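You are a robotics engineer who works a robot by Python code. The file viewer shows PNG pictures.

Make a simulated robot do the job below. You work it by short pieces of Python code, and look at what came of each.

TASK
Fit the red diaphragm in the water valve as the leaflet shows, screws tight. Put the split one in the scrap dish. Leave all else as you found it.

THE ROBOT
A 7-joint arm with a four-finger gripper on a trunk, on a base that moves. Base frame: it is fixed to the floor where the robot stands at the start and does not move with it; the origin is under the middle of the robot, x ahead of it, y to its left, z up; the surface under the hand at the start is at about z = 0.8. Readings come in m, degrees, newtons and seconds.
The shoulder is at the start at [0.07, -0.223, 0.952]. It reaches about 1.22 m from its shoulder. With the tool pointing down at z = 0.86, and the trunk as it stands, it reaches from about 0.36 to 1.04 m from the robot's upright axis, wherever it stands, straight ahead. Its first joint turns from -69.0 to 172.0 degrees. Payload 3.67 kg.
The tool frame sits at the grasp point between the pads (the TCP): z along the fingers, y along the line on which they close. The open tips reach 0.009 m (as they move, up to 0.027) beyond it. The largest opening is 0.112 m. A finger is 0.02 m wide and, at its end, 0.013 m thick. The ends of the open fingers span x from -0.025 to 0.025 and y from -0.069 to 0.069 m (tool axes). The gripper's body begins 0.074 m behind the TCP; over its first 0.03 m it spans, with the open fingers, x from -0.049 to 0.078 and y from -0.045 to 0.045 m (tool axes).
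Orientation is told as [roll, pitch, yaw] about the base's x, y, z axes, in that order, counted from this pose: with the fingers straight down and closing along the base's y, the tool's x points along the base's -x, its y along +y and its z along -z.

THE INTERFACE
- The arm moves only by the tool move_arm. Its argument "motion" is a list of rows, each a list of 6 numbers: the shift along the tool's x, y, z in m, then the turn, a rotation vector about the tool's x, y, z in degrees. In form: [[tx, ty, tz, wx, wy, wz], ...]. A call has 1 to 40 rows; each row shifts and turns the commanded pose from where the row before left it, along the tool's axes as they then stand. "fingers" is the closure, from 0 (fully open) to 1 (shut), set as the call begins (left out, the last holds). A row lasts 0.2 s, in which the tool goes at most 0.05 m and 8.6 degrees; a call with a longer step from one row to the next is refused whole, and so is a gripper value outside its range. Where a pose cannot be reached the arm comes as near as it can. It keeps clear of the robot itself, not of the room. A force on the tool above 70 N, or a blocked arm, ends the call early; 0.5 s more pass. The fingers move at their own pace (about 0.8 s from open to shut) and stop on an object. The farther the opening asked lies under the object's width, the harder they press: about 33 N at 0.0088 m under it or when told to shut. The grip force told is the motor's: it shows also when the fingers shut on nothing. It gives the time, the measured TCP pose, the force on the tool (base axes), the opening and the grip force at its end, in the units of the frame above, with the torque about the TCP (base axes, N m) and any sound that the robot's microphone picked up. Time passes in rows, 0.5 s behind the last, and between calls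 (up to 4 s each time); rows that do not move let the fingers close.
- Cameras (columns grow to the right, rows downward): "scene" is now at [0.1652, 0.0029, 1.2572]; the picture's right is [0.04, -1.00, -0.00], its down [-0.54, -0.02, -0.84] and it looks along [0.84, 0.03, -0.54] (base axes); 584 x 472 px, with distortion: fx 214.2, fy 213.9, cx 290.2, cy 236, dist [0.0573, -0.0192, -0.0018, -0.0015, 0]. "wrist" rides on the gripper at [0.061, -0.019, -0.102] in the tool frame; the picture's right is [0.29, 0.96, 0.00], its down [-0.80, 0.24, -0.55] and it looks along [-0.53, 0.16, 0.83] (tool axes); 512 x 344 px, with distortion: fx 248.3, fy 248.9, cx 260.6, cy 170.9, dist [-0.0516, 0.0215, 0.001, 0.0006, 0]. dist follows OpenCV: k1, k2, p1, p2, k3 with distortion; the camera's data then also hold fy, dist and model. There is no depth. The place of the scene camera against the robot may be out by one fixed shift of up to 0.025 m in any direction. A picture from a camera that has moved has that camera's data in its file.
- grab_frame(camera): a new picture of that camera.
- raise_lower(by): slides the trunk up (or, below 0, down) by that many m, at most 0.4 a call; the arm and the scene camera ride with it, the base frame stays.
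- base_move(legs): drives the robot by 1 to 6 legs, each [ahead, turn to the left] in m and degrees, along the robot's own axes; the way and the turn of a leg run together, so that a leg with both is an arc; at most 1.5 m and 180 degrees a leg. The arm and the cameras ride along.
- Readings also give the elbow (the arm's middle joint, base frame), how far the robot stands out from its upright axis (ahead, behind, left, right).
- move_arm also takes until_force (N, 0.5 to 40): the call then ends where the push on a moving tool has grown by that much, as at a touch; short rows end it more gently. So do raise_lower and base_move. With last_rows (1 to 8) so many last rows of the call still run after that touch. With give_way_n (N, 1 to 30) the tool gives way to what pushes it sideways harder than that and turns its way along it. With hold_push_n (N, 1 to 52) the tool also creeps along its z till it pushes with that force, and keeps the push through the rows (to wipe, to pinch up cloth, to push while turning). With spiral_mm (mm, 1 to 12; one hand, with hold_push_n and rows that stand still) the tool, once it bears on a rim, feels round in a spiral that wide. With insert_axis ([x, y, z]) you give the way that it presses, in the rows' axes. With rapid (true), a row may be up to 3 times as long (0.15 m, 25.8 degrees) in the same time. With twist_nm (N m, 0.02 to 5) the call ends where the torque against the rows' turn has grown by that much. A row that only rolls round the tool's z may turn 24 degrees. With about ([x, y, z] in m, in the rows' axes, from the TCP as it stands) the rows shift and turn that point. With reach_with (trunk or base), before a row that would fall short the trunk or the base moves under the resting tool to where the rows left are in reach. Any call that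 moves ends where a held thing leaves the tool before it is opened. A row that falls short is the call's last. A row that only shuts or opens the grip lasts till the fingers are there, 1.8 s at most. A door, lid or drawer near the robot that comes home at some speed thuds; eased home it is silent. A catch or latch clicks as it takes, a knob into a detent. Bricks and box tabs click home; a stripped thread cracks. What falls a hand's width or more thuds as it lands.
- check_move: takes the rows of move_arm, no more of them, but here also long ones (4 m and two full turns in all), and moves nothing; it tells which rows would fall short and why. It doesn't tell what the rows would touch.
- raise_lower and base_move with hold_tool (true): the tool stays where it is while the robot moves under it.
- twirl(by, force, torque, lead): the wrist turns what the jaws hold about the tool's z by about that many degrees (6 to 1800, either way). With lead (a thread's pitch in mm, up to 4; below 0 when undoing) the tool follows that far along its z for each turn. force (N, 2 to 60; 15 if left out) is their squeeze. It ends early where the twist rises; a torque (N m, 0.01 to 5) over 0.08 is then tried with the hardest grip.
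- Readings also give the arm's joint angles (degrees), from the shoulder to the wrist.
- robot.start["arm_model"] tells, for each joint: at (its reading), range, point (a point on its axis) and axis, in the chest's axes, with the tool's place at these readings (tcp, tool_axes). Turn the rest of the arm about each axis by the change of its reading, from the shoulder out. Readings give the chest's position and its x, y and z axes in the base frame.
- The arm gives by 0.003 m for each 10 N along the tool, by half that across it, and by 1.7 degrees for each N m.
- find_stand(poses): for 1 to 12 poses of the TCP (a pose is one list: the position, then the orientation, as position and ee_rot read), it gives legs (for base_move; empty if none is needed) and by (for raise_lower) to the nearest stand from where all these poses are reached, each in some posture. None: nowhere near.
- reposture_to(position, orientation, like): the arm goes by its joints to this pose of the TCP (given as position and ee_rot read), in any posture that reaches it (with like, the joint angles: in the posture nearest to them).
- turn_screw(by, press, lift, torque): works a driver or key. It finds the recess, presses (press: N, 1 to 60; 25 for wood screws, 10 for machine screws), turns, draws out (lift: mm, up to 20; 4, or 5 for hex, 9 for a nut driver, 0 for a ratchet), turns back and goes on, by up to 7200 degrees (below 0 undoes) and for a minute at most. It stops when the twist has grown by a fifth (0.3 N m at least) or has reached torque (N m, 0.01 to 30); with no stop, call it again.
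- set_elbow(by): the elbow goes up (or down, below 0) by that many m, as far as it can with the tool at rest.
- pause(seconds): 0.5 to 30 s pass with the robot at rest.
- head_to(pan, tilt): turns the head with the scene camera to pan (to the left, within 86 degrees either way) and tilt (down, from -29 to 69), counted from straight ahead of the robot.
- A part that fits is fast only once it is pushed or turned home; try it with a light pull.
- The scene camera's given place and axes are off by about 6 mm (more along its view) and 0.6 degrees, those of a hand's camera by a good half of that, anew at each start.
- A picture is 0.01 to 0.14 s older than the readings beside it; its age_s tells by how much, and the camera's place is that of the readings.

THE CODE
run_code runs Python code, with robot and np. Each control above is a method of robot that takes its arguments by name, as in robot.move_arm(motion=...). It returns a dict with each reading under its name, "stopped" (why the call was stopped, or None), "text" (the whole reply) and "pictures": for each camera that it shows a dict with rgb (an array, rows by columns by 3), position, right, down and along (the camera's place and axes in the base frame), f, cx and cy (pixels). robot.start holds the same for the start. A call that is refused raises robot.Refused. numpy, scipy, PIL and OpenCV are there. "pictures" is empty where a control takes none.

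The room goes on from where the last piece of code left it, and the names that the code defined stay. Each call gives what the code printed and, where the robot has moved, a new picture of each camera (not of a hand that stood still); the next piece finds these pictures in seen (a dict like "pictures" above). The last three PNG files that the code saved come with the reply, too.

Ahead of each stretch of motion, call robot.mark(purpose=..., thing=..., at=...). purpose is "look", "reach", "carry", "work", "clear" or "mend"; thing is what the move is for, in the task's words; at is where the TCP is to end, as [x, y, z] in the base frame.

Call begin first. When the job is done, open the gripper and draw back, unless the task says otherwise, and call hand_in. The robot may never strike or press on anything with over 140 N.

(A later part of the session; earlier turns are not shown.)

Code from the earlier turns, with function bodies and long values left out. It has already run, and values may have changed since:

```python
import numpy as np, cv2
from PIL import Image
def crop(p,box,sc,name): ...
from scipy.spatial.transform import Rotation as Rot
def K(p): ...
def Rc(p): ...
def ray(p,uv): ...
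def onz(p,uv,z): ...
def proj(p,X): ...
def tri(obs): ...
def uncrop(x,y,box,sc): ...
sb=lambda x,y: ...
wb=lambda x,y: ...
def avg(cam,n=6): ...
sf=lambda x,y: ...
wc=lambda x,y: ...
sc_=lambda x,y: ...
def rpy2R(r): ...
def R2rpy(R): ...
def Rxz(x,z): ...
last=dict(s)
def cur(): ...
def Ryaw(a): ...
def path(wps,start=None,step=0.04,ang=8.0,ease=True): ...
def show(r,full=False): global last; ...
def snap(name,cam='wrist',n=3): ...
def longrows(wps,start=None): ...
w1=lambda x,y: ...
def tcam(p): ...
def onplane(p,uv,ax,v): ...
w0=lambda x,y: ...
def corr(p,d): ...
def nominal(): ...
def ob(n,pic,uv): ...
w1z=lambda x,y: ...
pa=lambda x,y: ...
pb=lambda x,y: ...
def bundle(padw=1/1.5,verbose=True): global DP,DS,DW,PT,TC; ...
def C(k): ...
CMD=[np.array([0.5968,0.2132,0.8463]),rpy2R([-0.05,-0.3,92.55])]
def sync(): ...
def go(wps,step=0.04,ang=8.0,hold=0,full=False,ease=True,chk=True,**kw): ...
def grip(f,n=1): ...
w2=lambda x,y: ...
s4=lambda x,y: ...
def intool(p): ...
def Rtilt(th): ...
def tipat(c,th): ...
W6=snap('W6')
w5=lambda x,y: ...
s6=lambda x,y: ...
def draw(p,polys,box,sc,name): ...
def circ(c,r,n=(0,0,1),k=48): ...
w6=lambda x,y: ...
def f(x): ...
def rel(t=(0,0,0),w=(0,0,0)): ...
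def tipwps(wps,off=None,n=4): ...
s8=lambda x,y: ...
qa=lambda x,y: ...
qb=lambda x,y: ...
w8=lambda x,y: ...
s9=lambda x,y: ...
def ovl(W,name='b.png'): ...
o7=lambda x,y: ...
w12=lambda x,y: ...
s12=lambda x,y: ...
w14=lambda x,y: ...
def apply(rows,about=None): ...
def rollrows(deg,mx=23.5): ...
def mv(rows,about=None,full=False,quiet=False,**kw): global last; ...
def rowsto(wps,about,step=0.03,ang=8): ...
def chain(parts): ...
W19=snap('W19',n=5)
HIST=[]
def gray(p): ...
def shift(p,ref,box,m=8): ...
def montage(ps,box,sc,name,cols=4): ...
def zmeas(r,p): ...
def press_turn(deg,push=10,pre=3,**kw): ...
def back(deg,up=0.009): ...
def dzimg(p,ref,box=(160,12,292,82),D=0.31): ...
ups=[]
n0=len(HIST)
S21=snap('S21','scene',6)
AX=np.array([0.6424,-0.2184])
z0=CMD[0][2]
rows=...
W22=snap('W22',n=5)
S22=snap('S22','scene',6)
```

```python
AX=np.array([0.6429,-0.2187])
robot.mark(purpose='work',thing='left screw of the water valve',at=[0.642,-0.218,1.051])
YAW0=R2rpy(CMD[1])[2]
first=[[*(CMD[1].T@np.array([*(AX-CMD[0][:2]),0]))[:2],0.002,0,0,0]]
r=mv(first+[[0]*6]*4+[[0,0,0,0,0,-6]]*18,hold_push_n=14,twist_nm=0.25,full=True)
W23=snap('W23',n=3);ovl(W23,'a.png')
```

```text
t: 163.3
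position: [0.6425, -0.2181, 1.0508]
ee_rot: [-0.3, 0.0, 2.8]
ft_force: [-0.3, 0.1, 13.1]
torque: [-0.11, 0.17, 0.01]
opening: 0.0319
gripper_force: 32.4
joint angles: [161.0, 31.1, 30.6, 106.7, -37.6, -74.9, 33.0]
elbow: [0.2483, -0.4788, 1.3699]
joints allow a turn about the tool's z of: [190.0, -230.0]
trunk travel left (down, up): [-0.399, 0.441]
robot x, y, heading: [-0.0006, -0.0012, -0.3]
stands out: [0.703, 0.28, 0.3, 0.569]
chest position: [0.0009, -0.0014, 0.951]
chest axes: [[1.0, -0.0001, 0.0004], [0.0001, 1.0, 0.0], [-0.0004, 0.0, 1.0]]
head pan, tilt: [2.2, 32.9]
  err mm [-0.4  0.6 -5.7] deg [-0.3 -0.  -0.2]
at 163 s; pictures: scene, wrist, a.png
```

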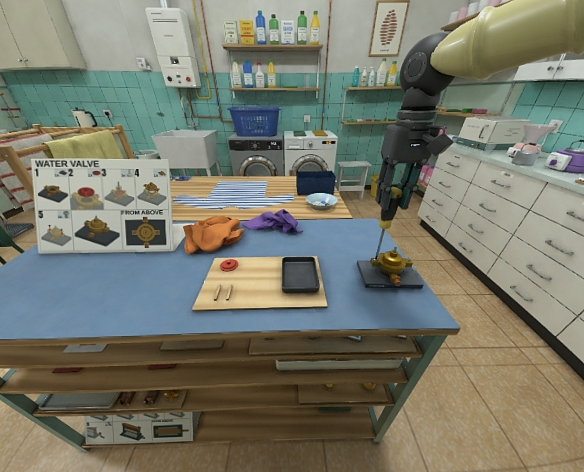

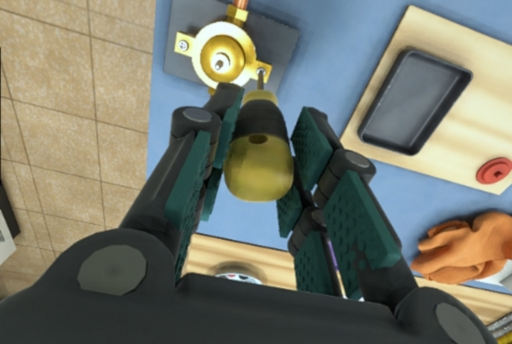

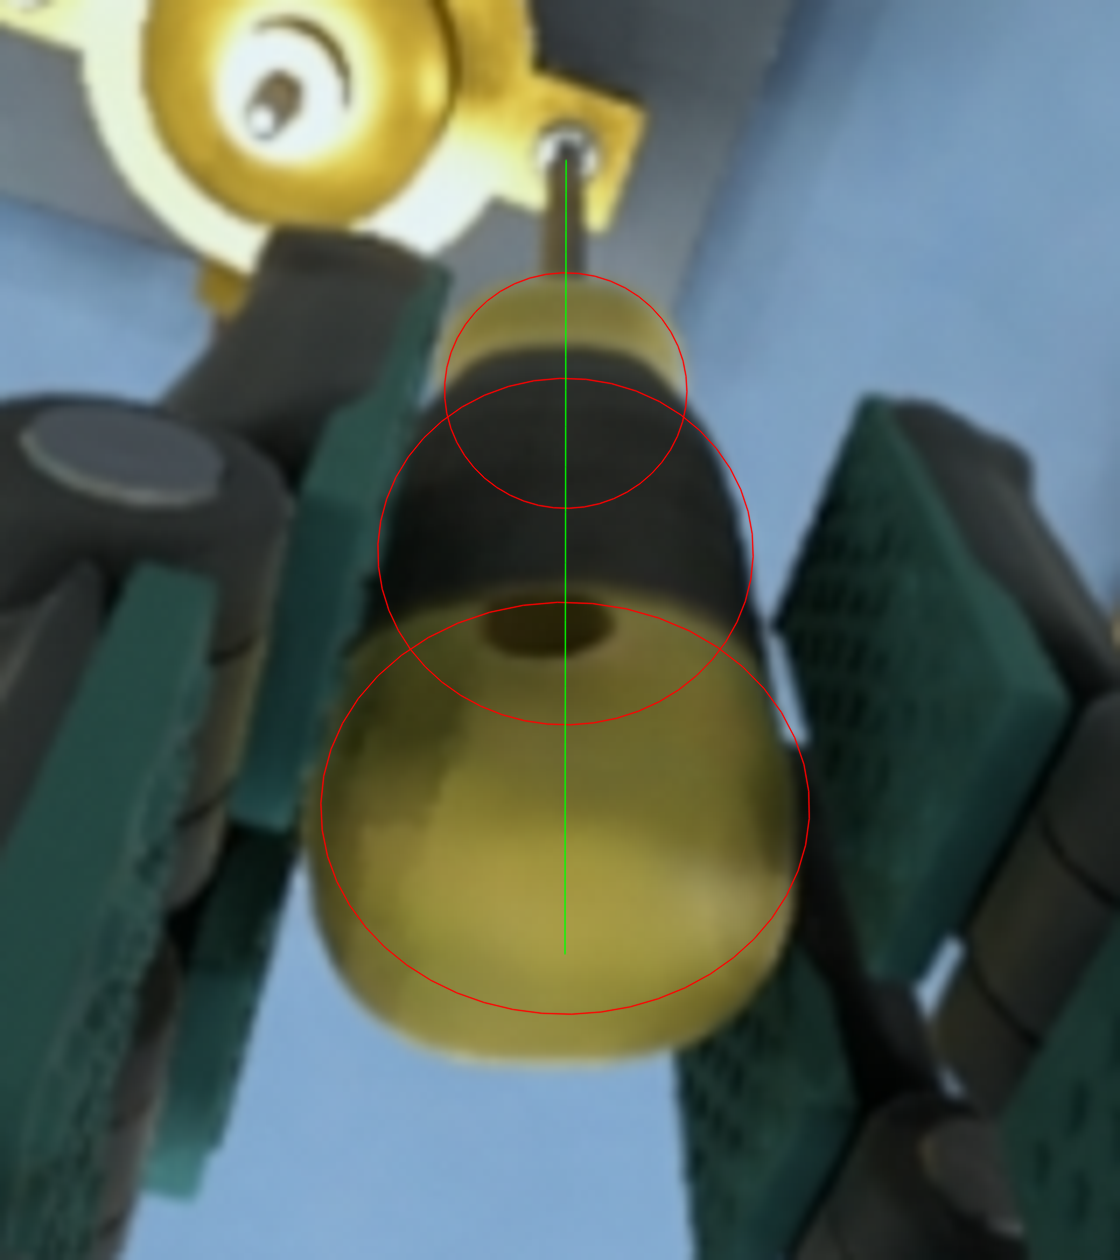

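```python
CMD[0][2]=1.0508-0.0044
r=mv(rollrows(-162)+[[0]*6],hold_push_n=9,quiet=True);WL0=snap('WL0');z=zmeas(r,WL0);CMD[0][2]=z-0.0003*r['ft_force'][2]-0.0005;print(z,r['ft_force'],r['torque'],r['ee_rot'])
AX=np.array([0.6425,-0.2189]);ups=[];n0=len(HIST);rise=[0]
for i in range(6):
    ups.append(back(270))
    z,sh,r=press_turn(-270,push=9,pre=2);rise.append(float(dzimg(HIST[-1][1],WL0,box=(262,14,365,84))));print('   rise by picture',round(rise[-1],2))
    if np.abs(sh).max()>2.5 or r['stopped'] or z<1.050: break
    if i>=3 and rise[-1]-rise[-2]<0.3: break
montage([h[1] for h in HIST[n0:]]+ups,(235,55,285,100),6,'a.png',len(ups))
S24=snap('S24','scene',6);crop(S24,(360,235,425,280),16,'c.png')
```

```text
1.0521527764108138 [-0.7, -0.5, 8.2] [-0.09, 0.14, -0.01] [0.1, 0.0, 165.1]
t 174.7 z 1.0528 xy [0.6404, -0.2185] rot [-0.1, 0.6, 165.0] F [0.0, 0.4, 7.5] T [-0.04, -0.16, -0.01] open 0.0319 collar [ 0.2 -0.3] 0.97 None {}
   rise by picture 0.81
t 183.2 z 1.0538 xy [0.6395, -0.2199] rot [-0.1, 0.4, 164.9] F [0.2, 1.0, 7.8] T [0.06, -0.1, -0.03] open 0.0319 collar [ 0.3 -0.5] 0.97 None {}
   rise by picture 0.72
t 191.6 z 1.0541 xy [0.6393, -0.2192] rot [-0.4, 0.4, 164.9] F [1.9, -0.8, 6.6] T [0.07, -0.14, 0.02] open 0.0319 collar [ 0.3 -0.5] 0.97 None {}
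   rise by picture 1.47
t 200.0 z 1.0550 xy [0.6396, -0.218] rot [0.2, 0.3, 165.0] F [-1.4, 0.4, 7.2] T [-0.04, 0.12, 0.01] open 0.0319 collar [ 0.3 -0.5] 0.97 None {}
   rise by picture 2.85
t 208.5 z 1.0553 xy [0.6406, -0.2212] rot [-0.3, 0.2, 165.0] F [0.6, 0.7, 6.7] T [-0.01, 0.04, 0.0] open 0.0319 collar [ 0.5 -1. ] 0.97 None {}
   rise by picture 2.61
at 208 s; pictures: scene, wrist, a.png, c.png
```

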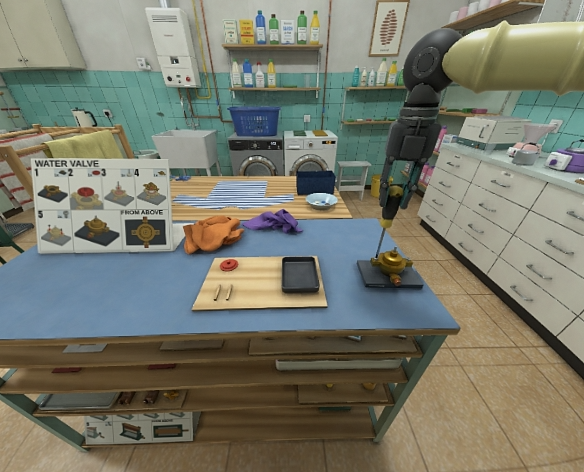

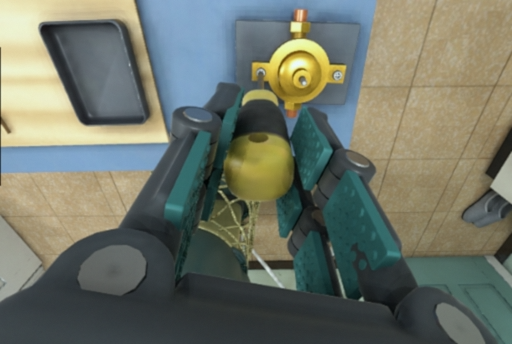

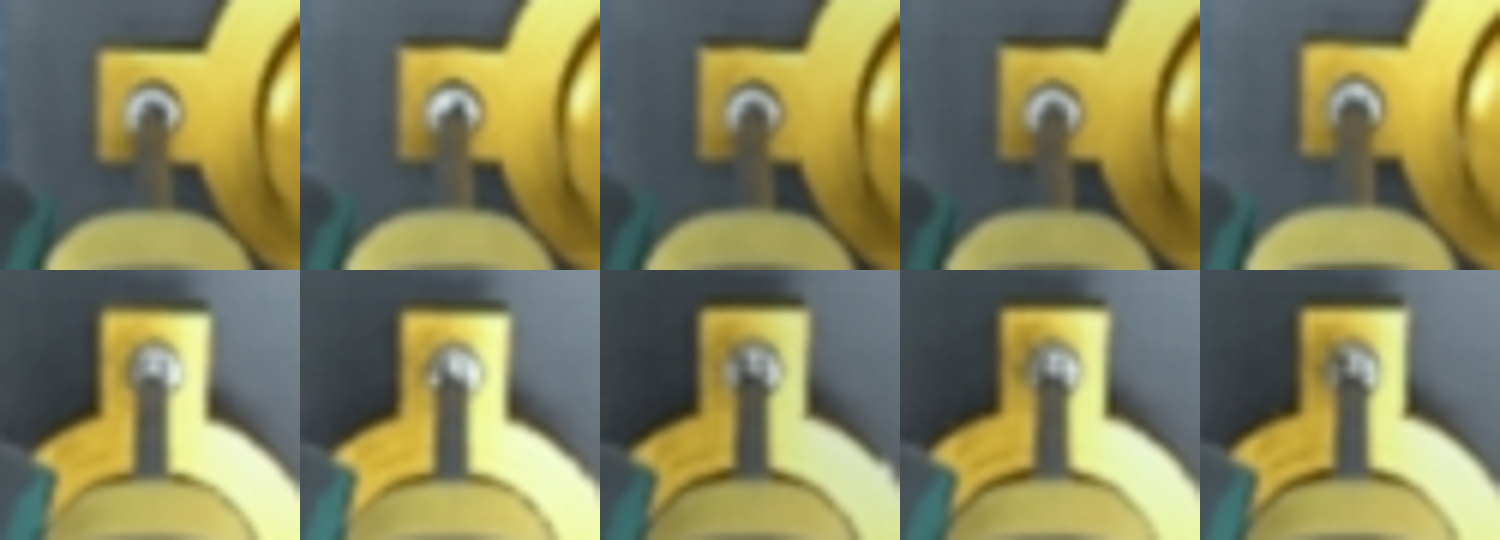

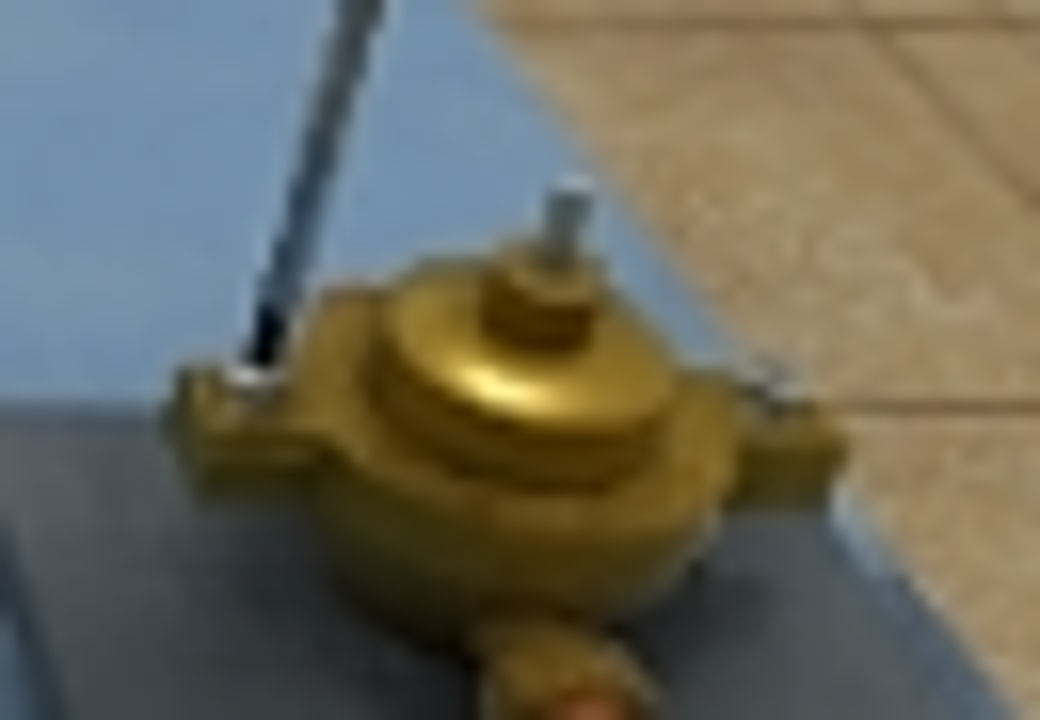

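```python
AXL=AX.copy();TIP=np.array([0,0,0.1915])
Rz=lambda a:Rot.from_euler('z',a,degrees=True).as_matrix()
def Rt2(th): return Rtilt(th)@Rz(-90)
PLACE=np.array([0.540,-0.3945,0.8155]);tipP=PLACE+Rt2(86.4)@TIP
robot.mark(purpose='carry',thing='screwdriver to the table edge',at=PLACE.round(3).tolist())
z0=CMD[0][2]
rows=chain([('to',[([*CMD[0][:2],z0+0.012],None),([CMD[0][0]-0.01,CMD[0][1],z0+0.03],None)],0.015),('roll',162)])
save=(CMD[0].copy(),CMD[1].copy());apply(rows)
rows+=path(tipwps([([0.57,-0.21,0.885],Rt2(15)),([0.535,-0.203,0.85],Rt2(55)),(tipP+[0,0,0.012],Rt2(86.4))]),start=tuple(CMD))+[[0]*6]
CMD[0],CMD[1]=save
t=robot.check_move(motion=rows)['text'];print(len(rows),t)
if 'every' in t:
    r=mv(rows,full=True)
    W25=snap('W25');S25=snap('S25','scene',4);ovl(W25,'a.png');crop(S25,(350,235,520,350),7,'b.png')
```

```text
25 every row is in reach
t: 214.0
position: [0.5384, -0.3968, 0.8251]
ee_rot: [86.1, -0.1, 3.0]
ft_force: [-0.2, 0.0, -1.9]
torque: [-0.04, 0.0, 0.0]
opening: 0.0319
gripper_force: 33.1
joint angles: [148.1, 92.7, 21.3, 110.6, -7.2, -72.7, -8.5]
elbow: [0.0907, -0.7422, 0.9221]
joints allow a turn about the tool's z of: [180.0, -170.0]
trunk travel left (down, up): [-0.398, 0.442]
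robot x, y, heading: [-0.0006, -0.0013, -0.3]
stands out: [0.604, 0.28, 0.3, 0.82]
chest position: [0.0001, -0.0031, 0.9484]
chest axes: [[1.0, -0.0002, -0.0003], [0.0002, 1.0, 0.001], [0.0003, -0.001, 1.0]]
head pan, tilt: [2.2, 32.9]
  err mm [-1.6 -2.3 -2.4] deg [-0.3 -0.1 -0. ]
at 214 s; pictures: scene, wrist, a.png, b.png
```

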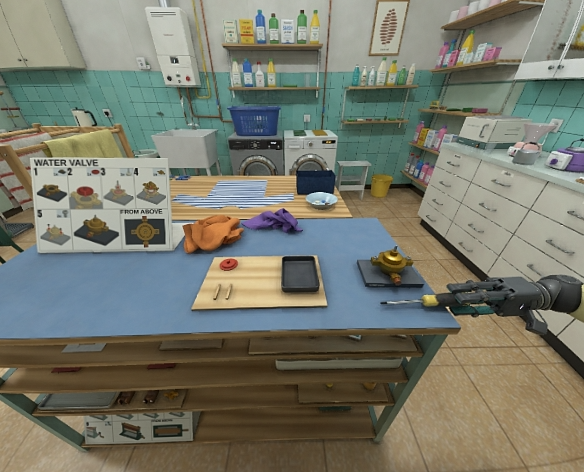

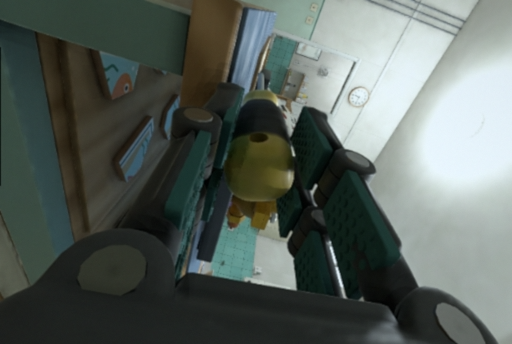

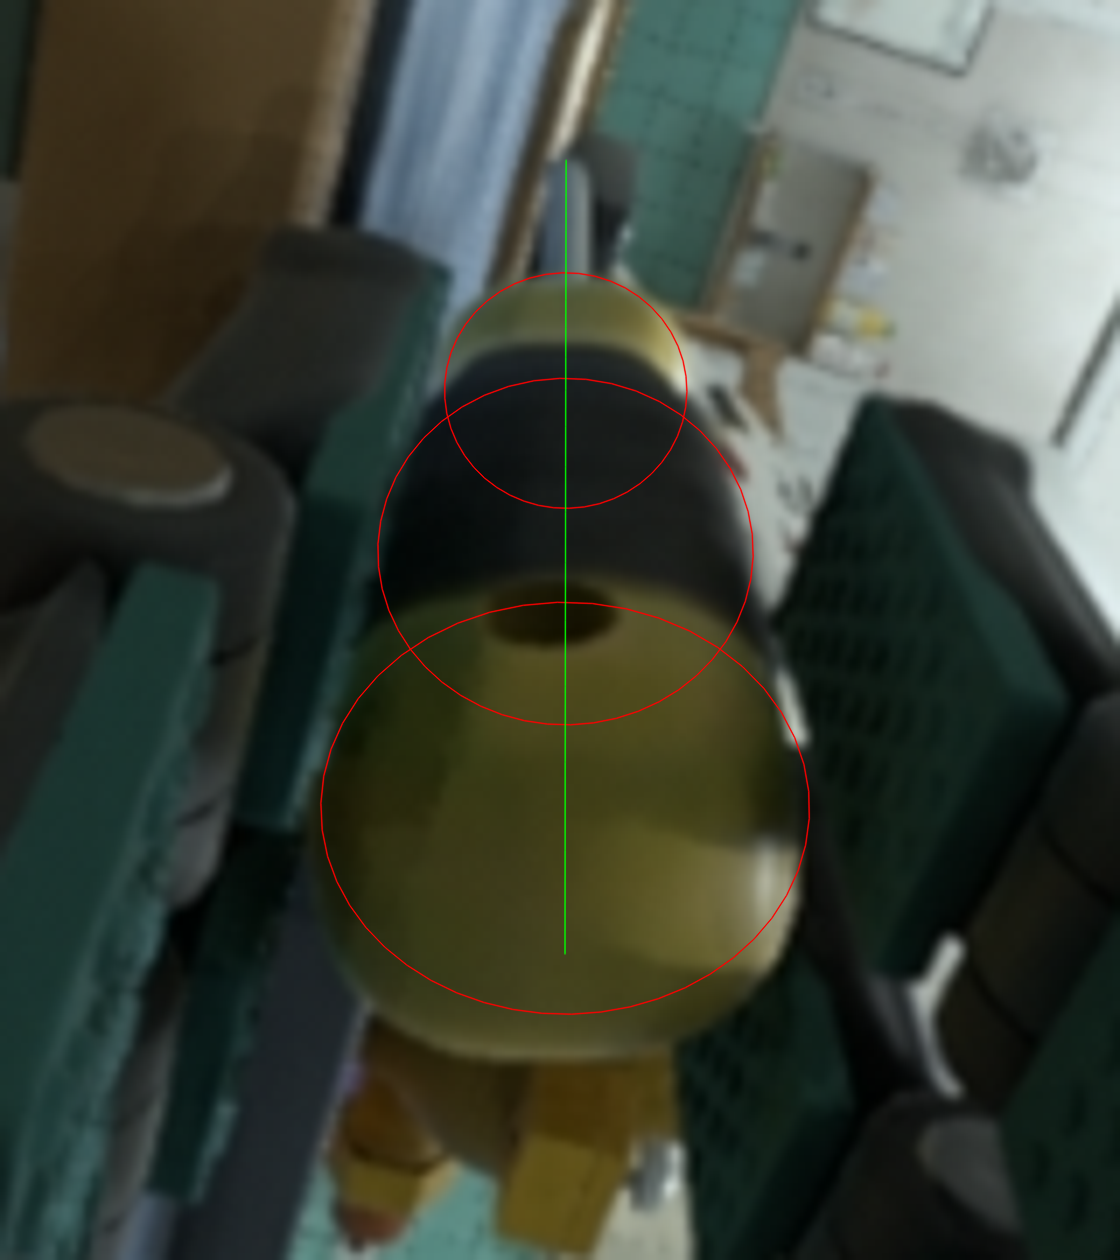

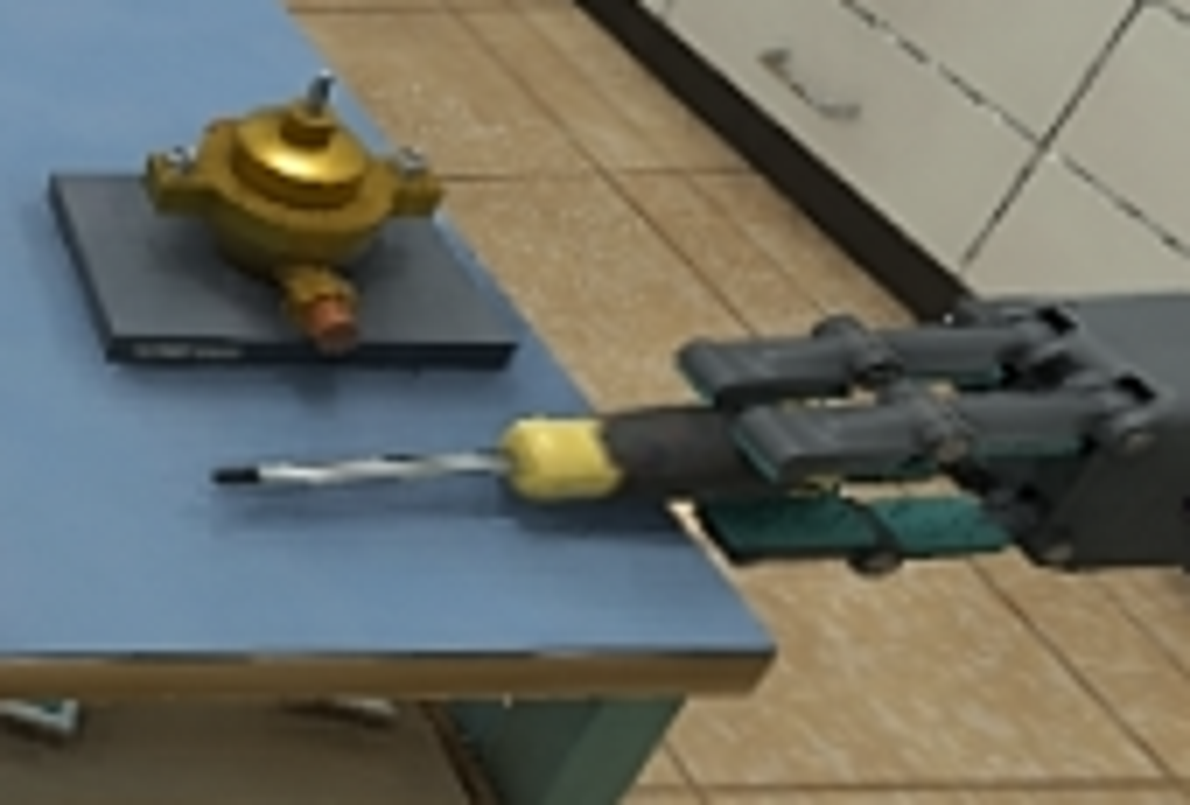

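```python
p0=CMD[0].copy()
r=mv(chain([('to',[(p0+[0.001,0.002,-0.005],None),(p0+[0.001,0.002,-0.018],None)],0.003)]),until_force=2.5,full=True)
CMD[0]=np.array([p0[0]+0.001,p0[1]+0.002,r['position'][2]+0.001])
print(r['stopped'])
if r['stopped']:
    robot.mark(purpose='clear',thing='screwdriver',at=[0.543,-0.45,0.83])
    grip(0.6,2);PLACE2=(CMD[0].copy(),CMD[1].copy(),last['position'])
W26=snap('W26');S26=snap('S26','scene',4);ovl(W26,'a.png');crop(S26,(350,235,520,350),7,'b.png')
```

```text
t: 215.6
position: [0.5393, -0.3929, 0.8202]
ee_rot: [86.1, -0.1, 3.0]
ft_force: [0.4, 0.1, -0.8]
torque: [-0.08, 0.0, -0.05]
opening: 0.0319
gripper_force: 32.2
joint angles: [147.7, 91.9, 20.6, 110.7, -6.6, -72.3, -9.7]
elbow: [0.0976, -0.743, 0.9267]
joints allow a turn about the tool's z of: [180.0, -170.0]
trunk travel left (down, up): [-0.396, 0.444]
robot x, y, heading: [-0.0006, -0.0013, -0.3]
stands out: [0.605, 0.28, 0.3, 0.819]
chest position: [0.0001, -0.0029, 0.9484]
chest axes: [[1.0, 0.0, -0.0002], [0.0, 1.0, 0.0007], [0.0002, -0.0007, 1.0]]
head pan, tilt: [2.2, 32.9]
stopped in row 5: the force on the tool changed by as much as was asked; the commanded pose now lies on the row's line, as far along as the tool got
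  err mm [-1.7 -0.4 10.7] deg [-0.3 -0.1 -0. ]
stopped in row 5: the force on the tool changed by as much as was asked; the commanded pose now lies on the row's line, as far along as the tool got
{'t': 216.3, 'position': [0.5404, -0.3932, 0.8193], 'ee_rot': [86.1, -0.1, 3.0], 'ft_force': [-0.5, -0.8, 0.1], 'torque': [0.0, 0.0, -0.04], 'opening': 0.0444, 'gripper_force': 0.1, 'joint angles': [147.7, 91.9, 20.5, 110.6, -6.5, -72.3, -9.8], 'elbow': [0.0972, -0.7409, 0.9239]} {'stopped': None, 'mean force': [0.05, -0.05, -0.34], "joints allow a turn about the tool's z of": [180.0, -170.0]}
at 216 s; pictures: scene, wrist, a.png, b.png
```

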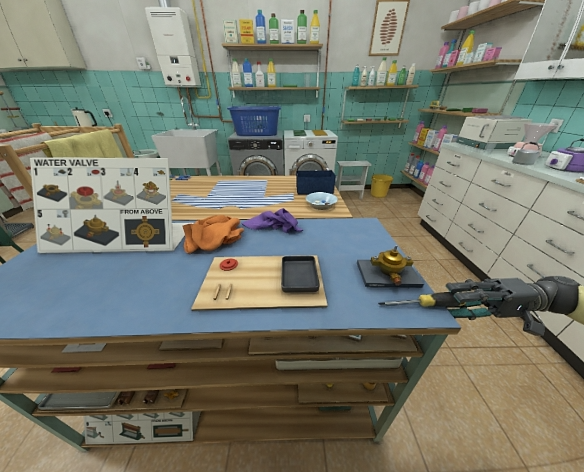

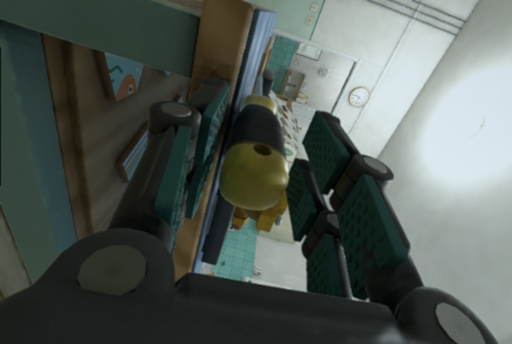

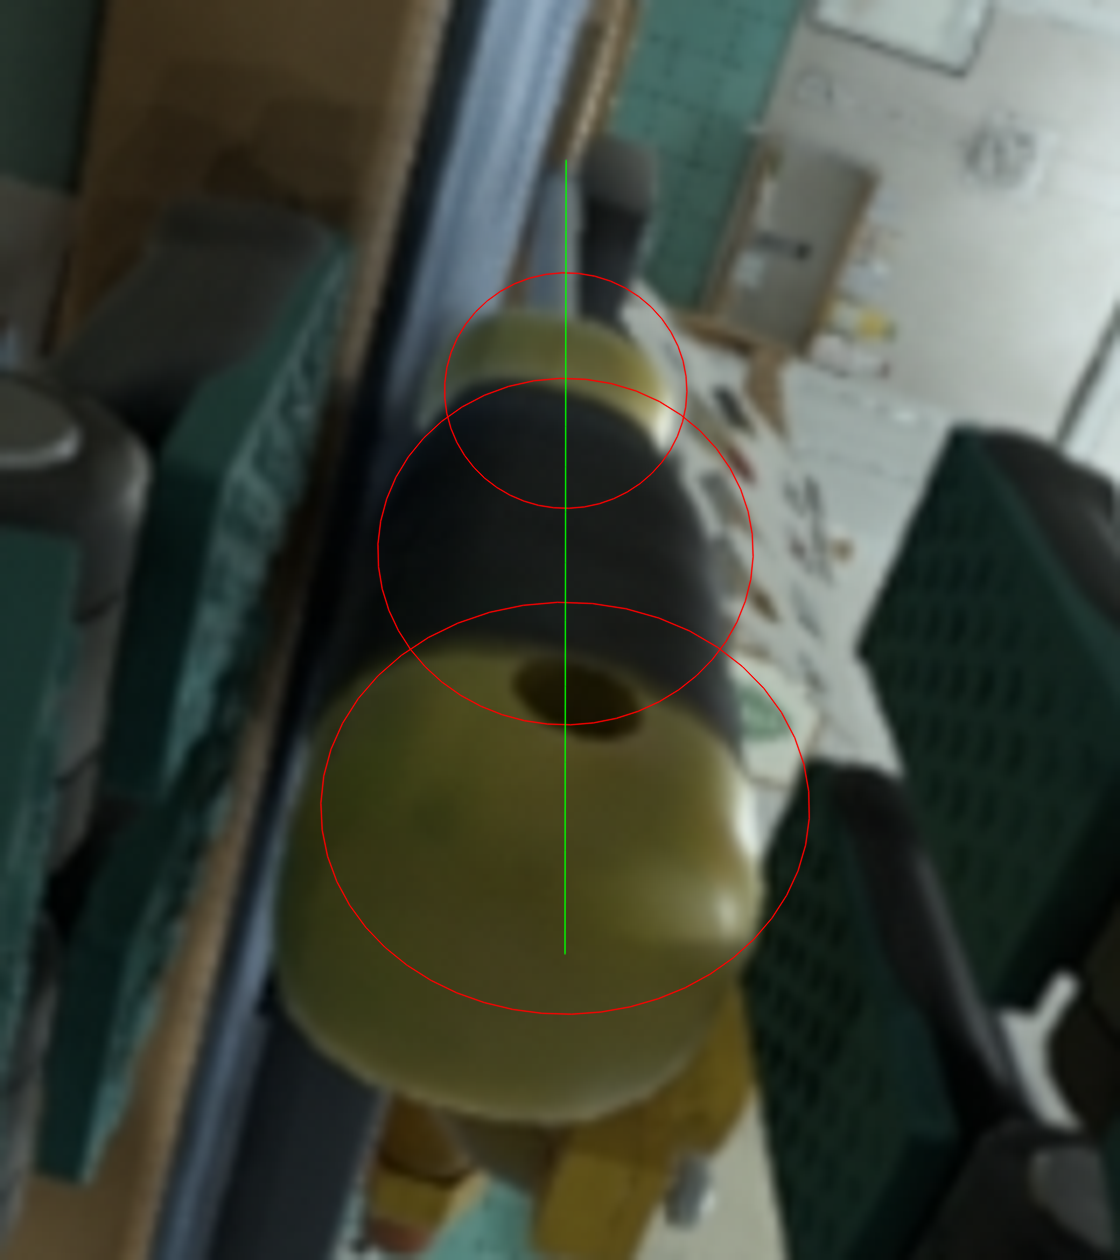

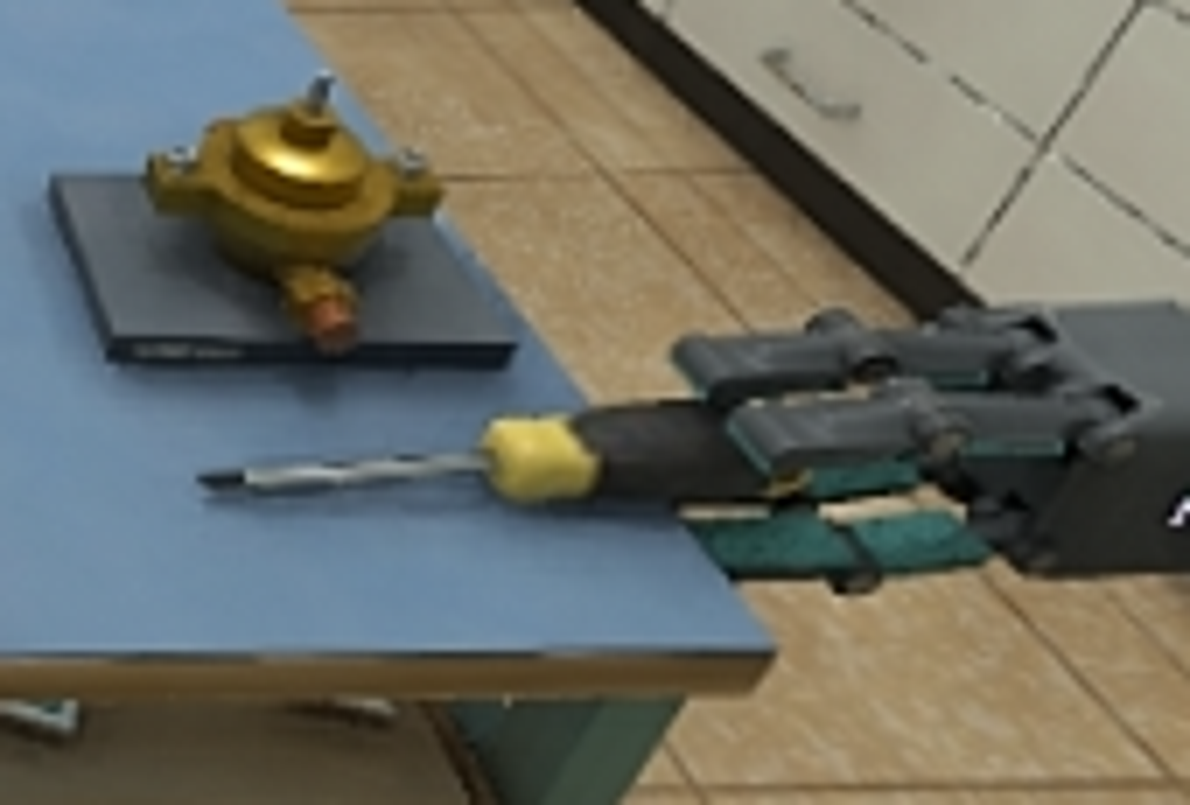

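```python
VC=np.array([0.6416,-0.2618])
c=C('W6')
draw(c,[(circ([*VC,z],r),col) for z,r,col in[(0.8587,0.033,(255,0,0)),(0.8587,0.0225,(255,0,0)),(0.870,0.0225,(0,255,0)),(0.888,0.008,(0,255,0)),(0.878,0.008,(255,0,0)),(0.852,0.033,(0,0,255)),(0.846,0.033,(0,255,255))]],(330,20,440,140),11,'a.png')
crop(W6,(330,20,440,140),11,'b.png')
```

```text
at 216 s; pictures: a.png, b.png
```

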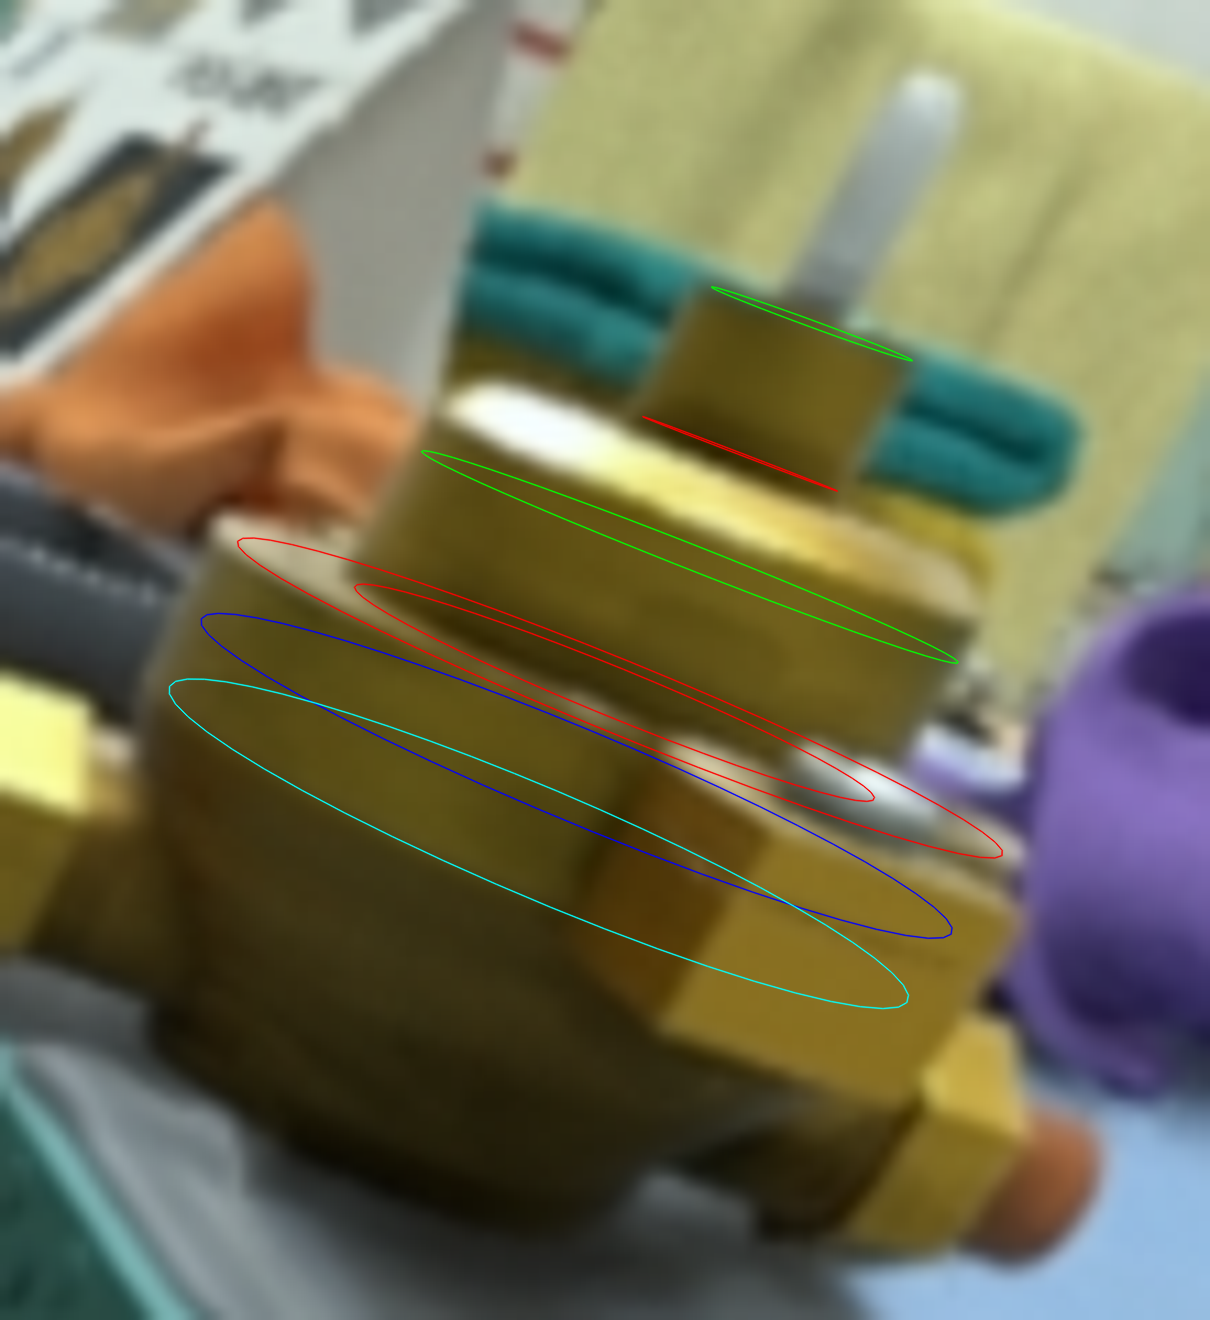

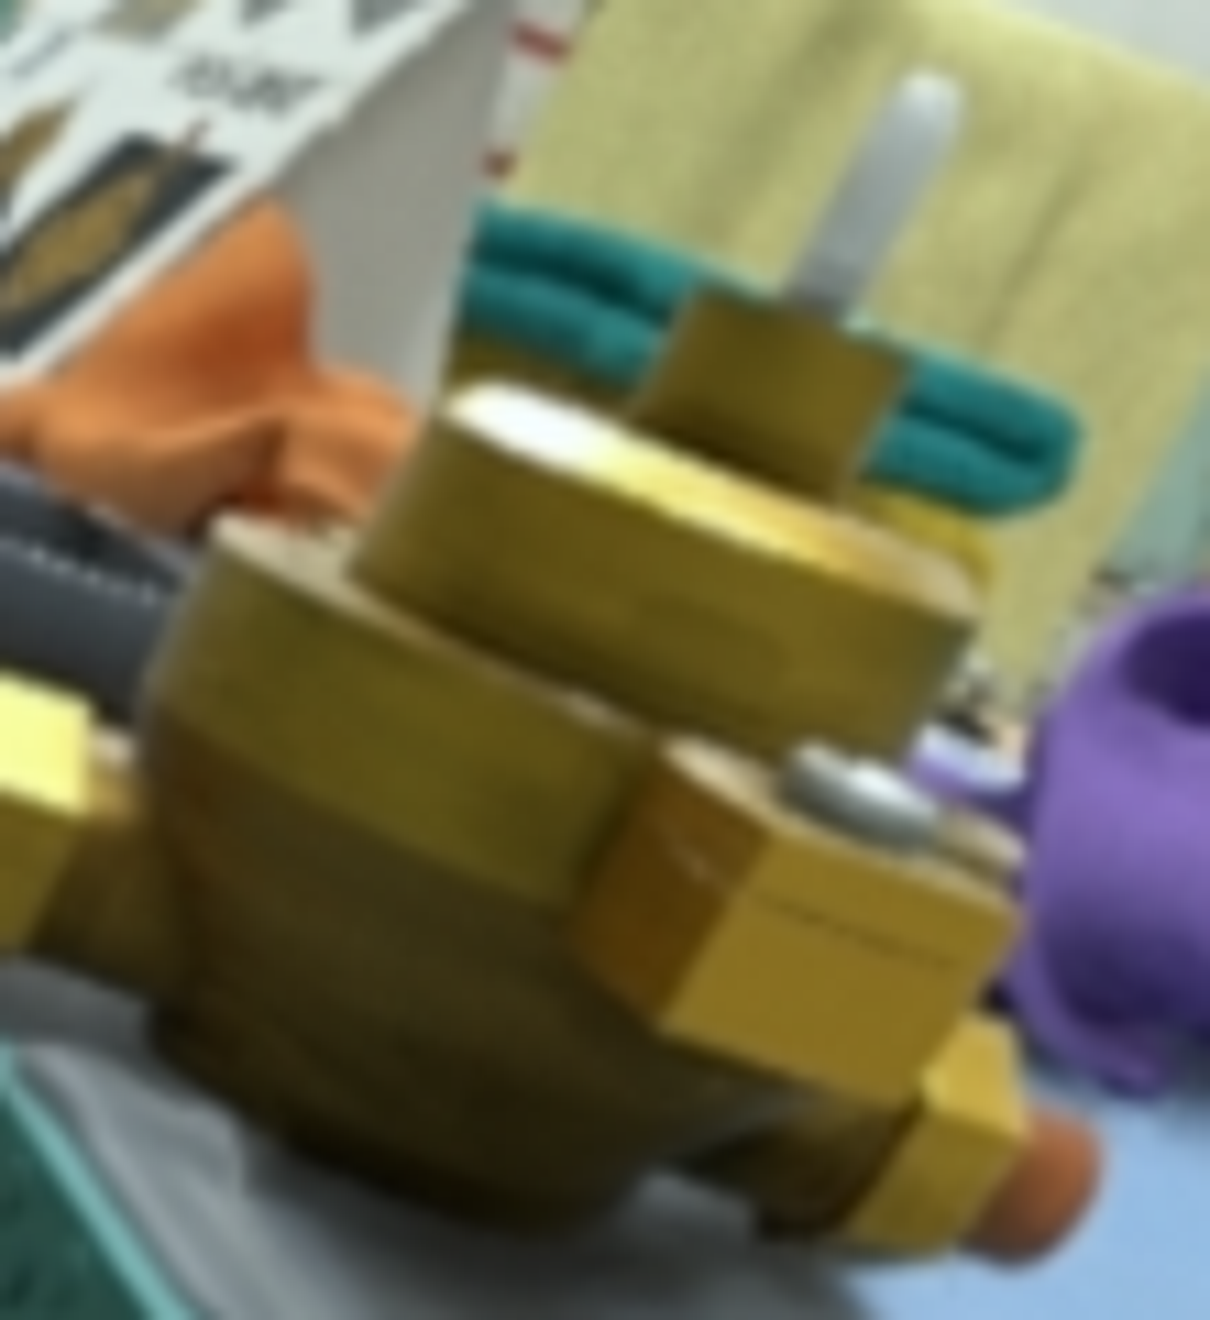

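```python
RV=Ryaw(-89.7)
robot.mark(purpose='reach',thing='cover of the water valve',at=[0.642,-0.262,0.887])
wps=[rel((0,-0.001,-0.03)),rel((0,0.003,-0.058)),([0.56,-0.44,0.89],Rt2(65)@Rz(22)),([0.62,-0.32,0.965],Rt2(22)@Rz(68)),([*VC,0.945],RV)]
save=(CMD[0].copy(),CMD[1].copy())
print(robot.check_move(motion=longrows(wps+[([*VC,0.887],None),([*VC,0.96],None),([0.556,0.187,0.92],Ryaw(-88)),([0.556,0.187,0.845],None)],start=save))['text'])
go(wps,fingers=0.47,hold=1)
W27=snap('W27');crop(W27,(130,0,390,200),5,'a.png')
```

```text
every row is in reach
{'t': 220.6, 'position': [0.6405, -0.2629, 0.9451], 'ee_rot': [0.4, -0.2, -89.7], 'ft_force': [0.1, -0.1, 0.3], 'torque': [0.03, 0.02, 0.0], 'opening': 0.0596, 'gripper_force': 0.0, 'joint angles': [154.9, 39.6, 30.7, 113.3, -49.7, -70.0, 130.5], 'elbow': [0.2745, -0.5415, 1.3102]} {'stopped': None, "joints allow a turn about the tool's z of": [100.0, -320.0]}
  err mm [-1.1 -1.1  0.1] deg [-0.2 -0.4  0. ]
at 221 s; pictures: scene, wrist, a.png
```

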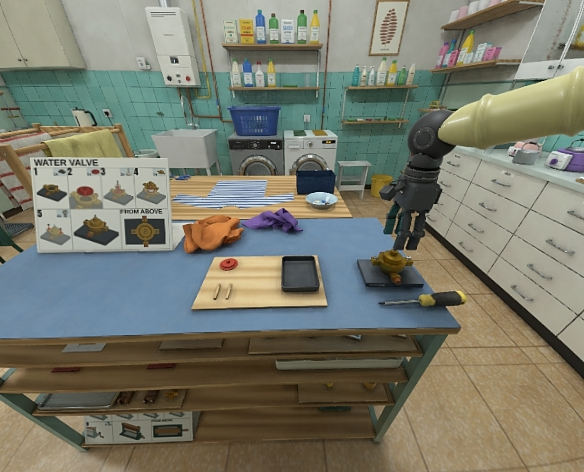

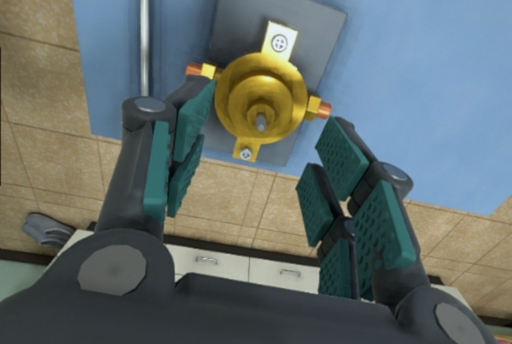

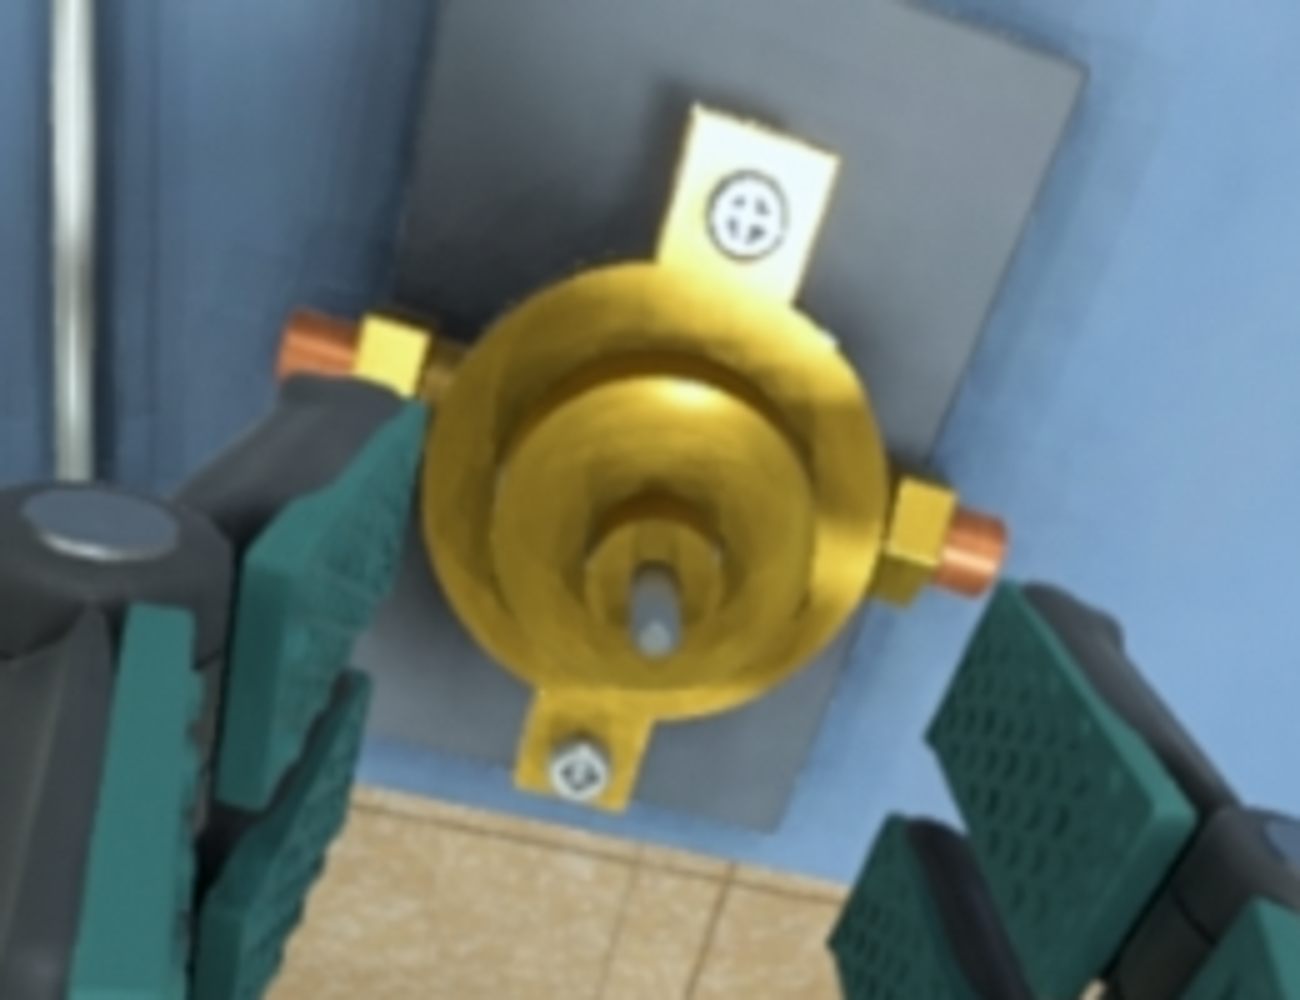

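```python
w27=lambda x,y:uncrop(x,y,(130,0),5)
for n,a in [('eLN',(696,104)),('eLF',(840,157)),('eRN',(515,786)),('eRF',(624,812)),('pFL',(1089,70)),('pFR',(774,833)),('pin',(655,638))]: ob(n,'W27',w27(*a))
bundle(verbose=False)
for n in('scrR','scrL','pin','eRN','eRF','eLN','eLF','pFL','pFR','pNR'):print(n,PT[n].round(4))
print('DW',(DW[:3]*1e3).round(1),np.degrees(DW[3:]).round(2),TC['position'].round(4),(DP['W27'][:3]*1e3).round(1))
c=C('W27');tz=c['position']-W27['Rt']@TC['position'];print('tcp',tz.round(4))
Z=tz[2]-0.859
Q=np.array([onplane(TC,w27(*a),2,Z) for a in [(696,104),(840,157),(515,786),(624,812)]]);print(Q.round(4),Q.mean(0).round(4),np.degrees(np.arctan2((Q[0]+Q[1]-Q[2]-Q[3])[1],(Q[0]+Q[1]-Q[2]-Q[3])[0])))
m=Q.mean(0);T=dict(TC);T['rgb']=W27['rgb']
draw(T,[(circ(m+[0,0,-dz],r),col) for dz,r,col in[(0,0.034,(255,0,0)),(0,0.023,(255,0,0)),(0.0145,0.023,(0,255,0)),(0.029,0.008,(0,255,0)),(0.0455,0.0025,(255,0,0))]],(200,10,340,175),8,'a.png')
```

```text
scrR [ 0.6417 -0.3051  0.8624]
scrL [ 0.6412 -0.2189  0.8622]
pin [ 0.6415 -0.2617  0.9048]
eRN [ 0.633  -0.3146  0.8588]
eRF [ 0.6524 -0.3146  0.8587]
eLN [ 0.6312 -0.2091  0.8583]
eLF [ 0.6509 -0.209   0.86  ]
pFL [ 0.69   -0.1875  0.8159]
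pFR [ 0.6912 -0.3348  0.8176]
pNR [ 0.5957 -0.3371  0.8133]
DW [ 0.4 -1.2  4.8] [-0.24  0.06 -0.04] [ 0.0597 -0.0179 -0.0978] [ 0.3 -0.1 -0.2]
tcp [ 0.642  -0.263   0.9445]
[[ 0.0543 -0.0107  0.0855]
 [ 0.0541  0.0091  0.0855]
 [-0.0511 -0.0094  0.0855]
 [-0.0508  0.01    0.0855]] [ 0.0016 -0.0003  0.0855] -0.6067689861891252
at 221 s; pictures: a.png
```

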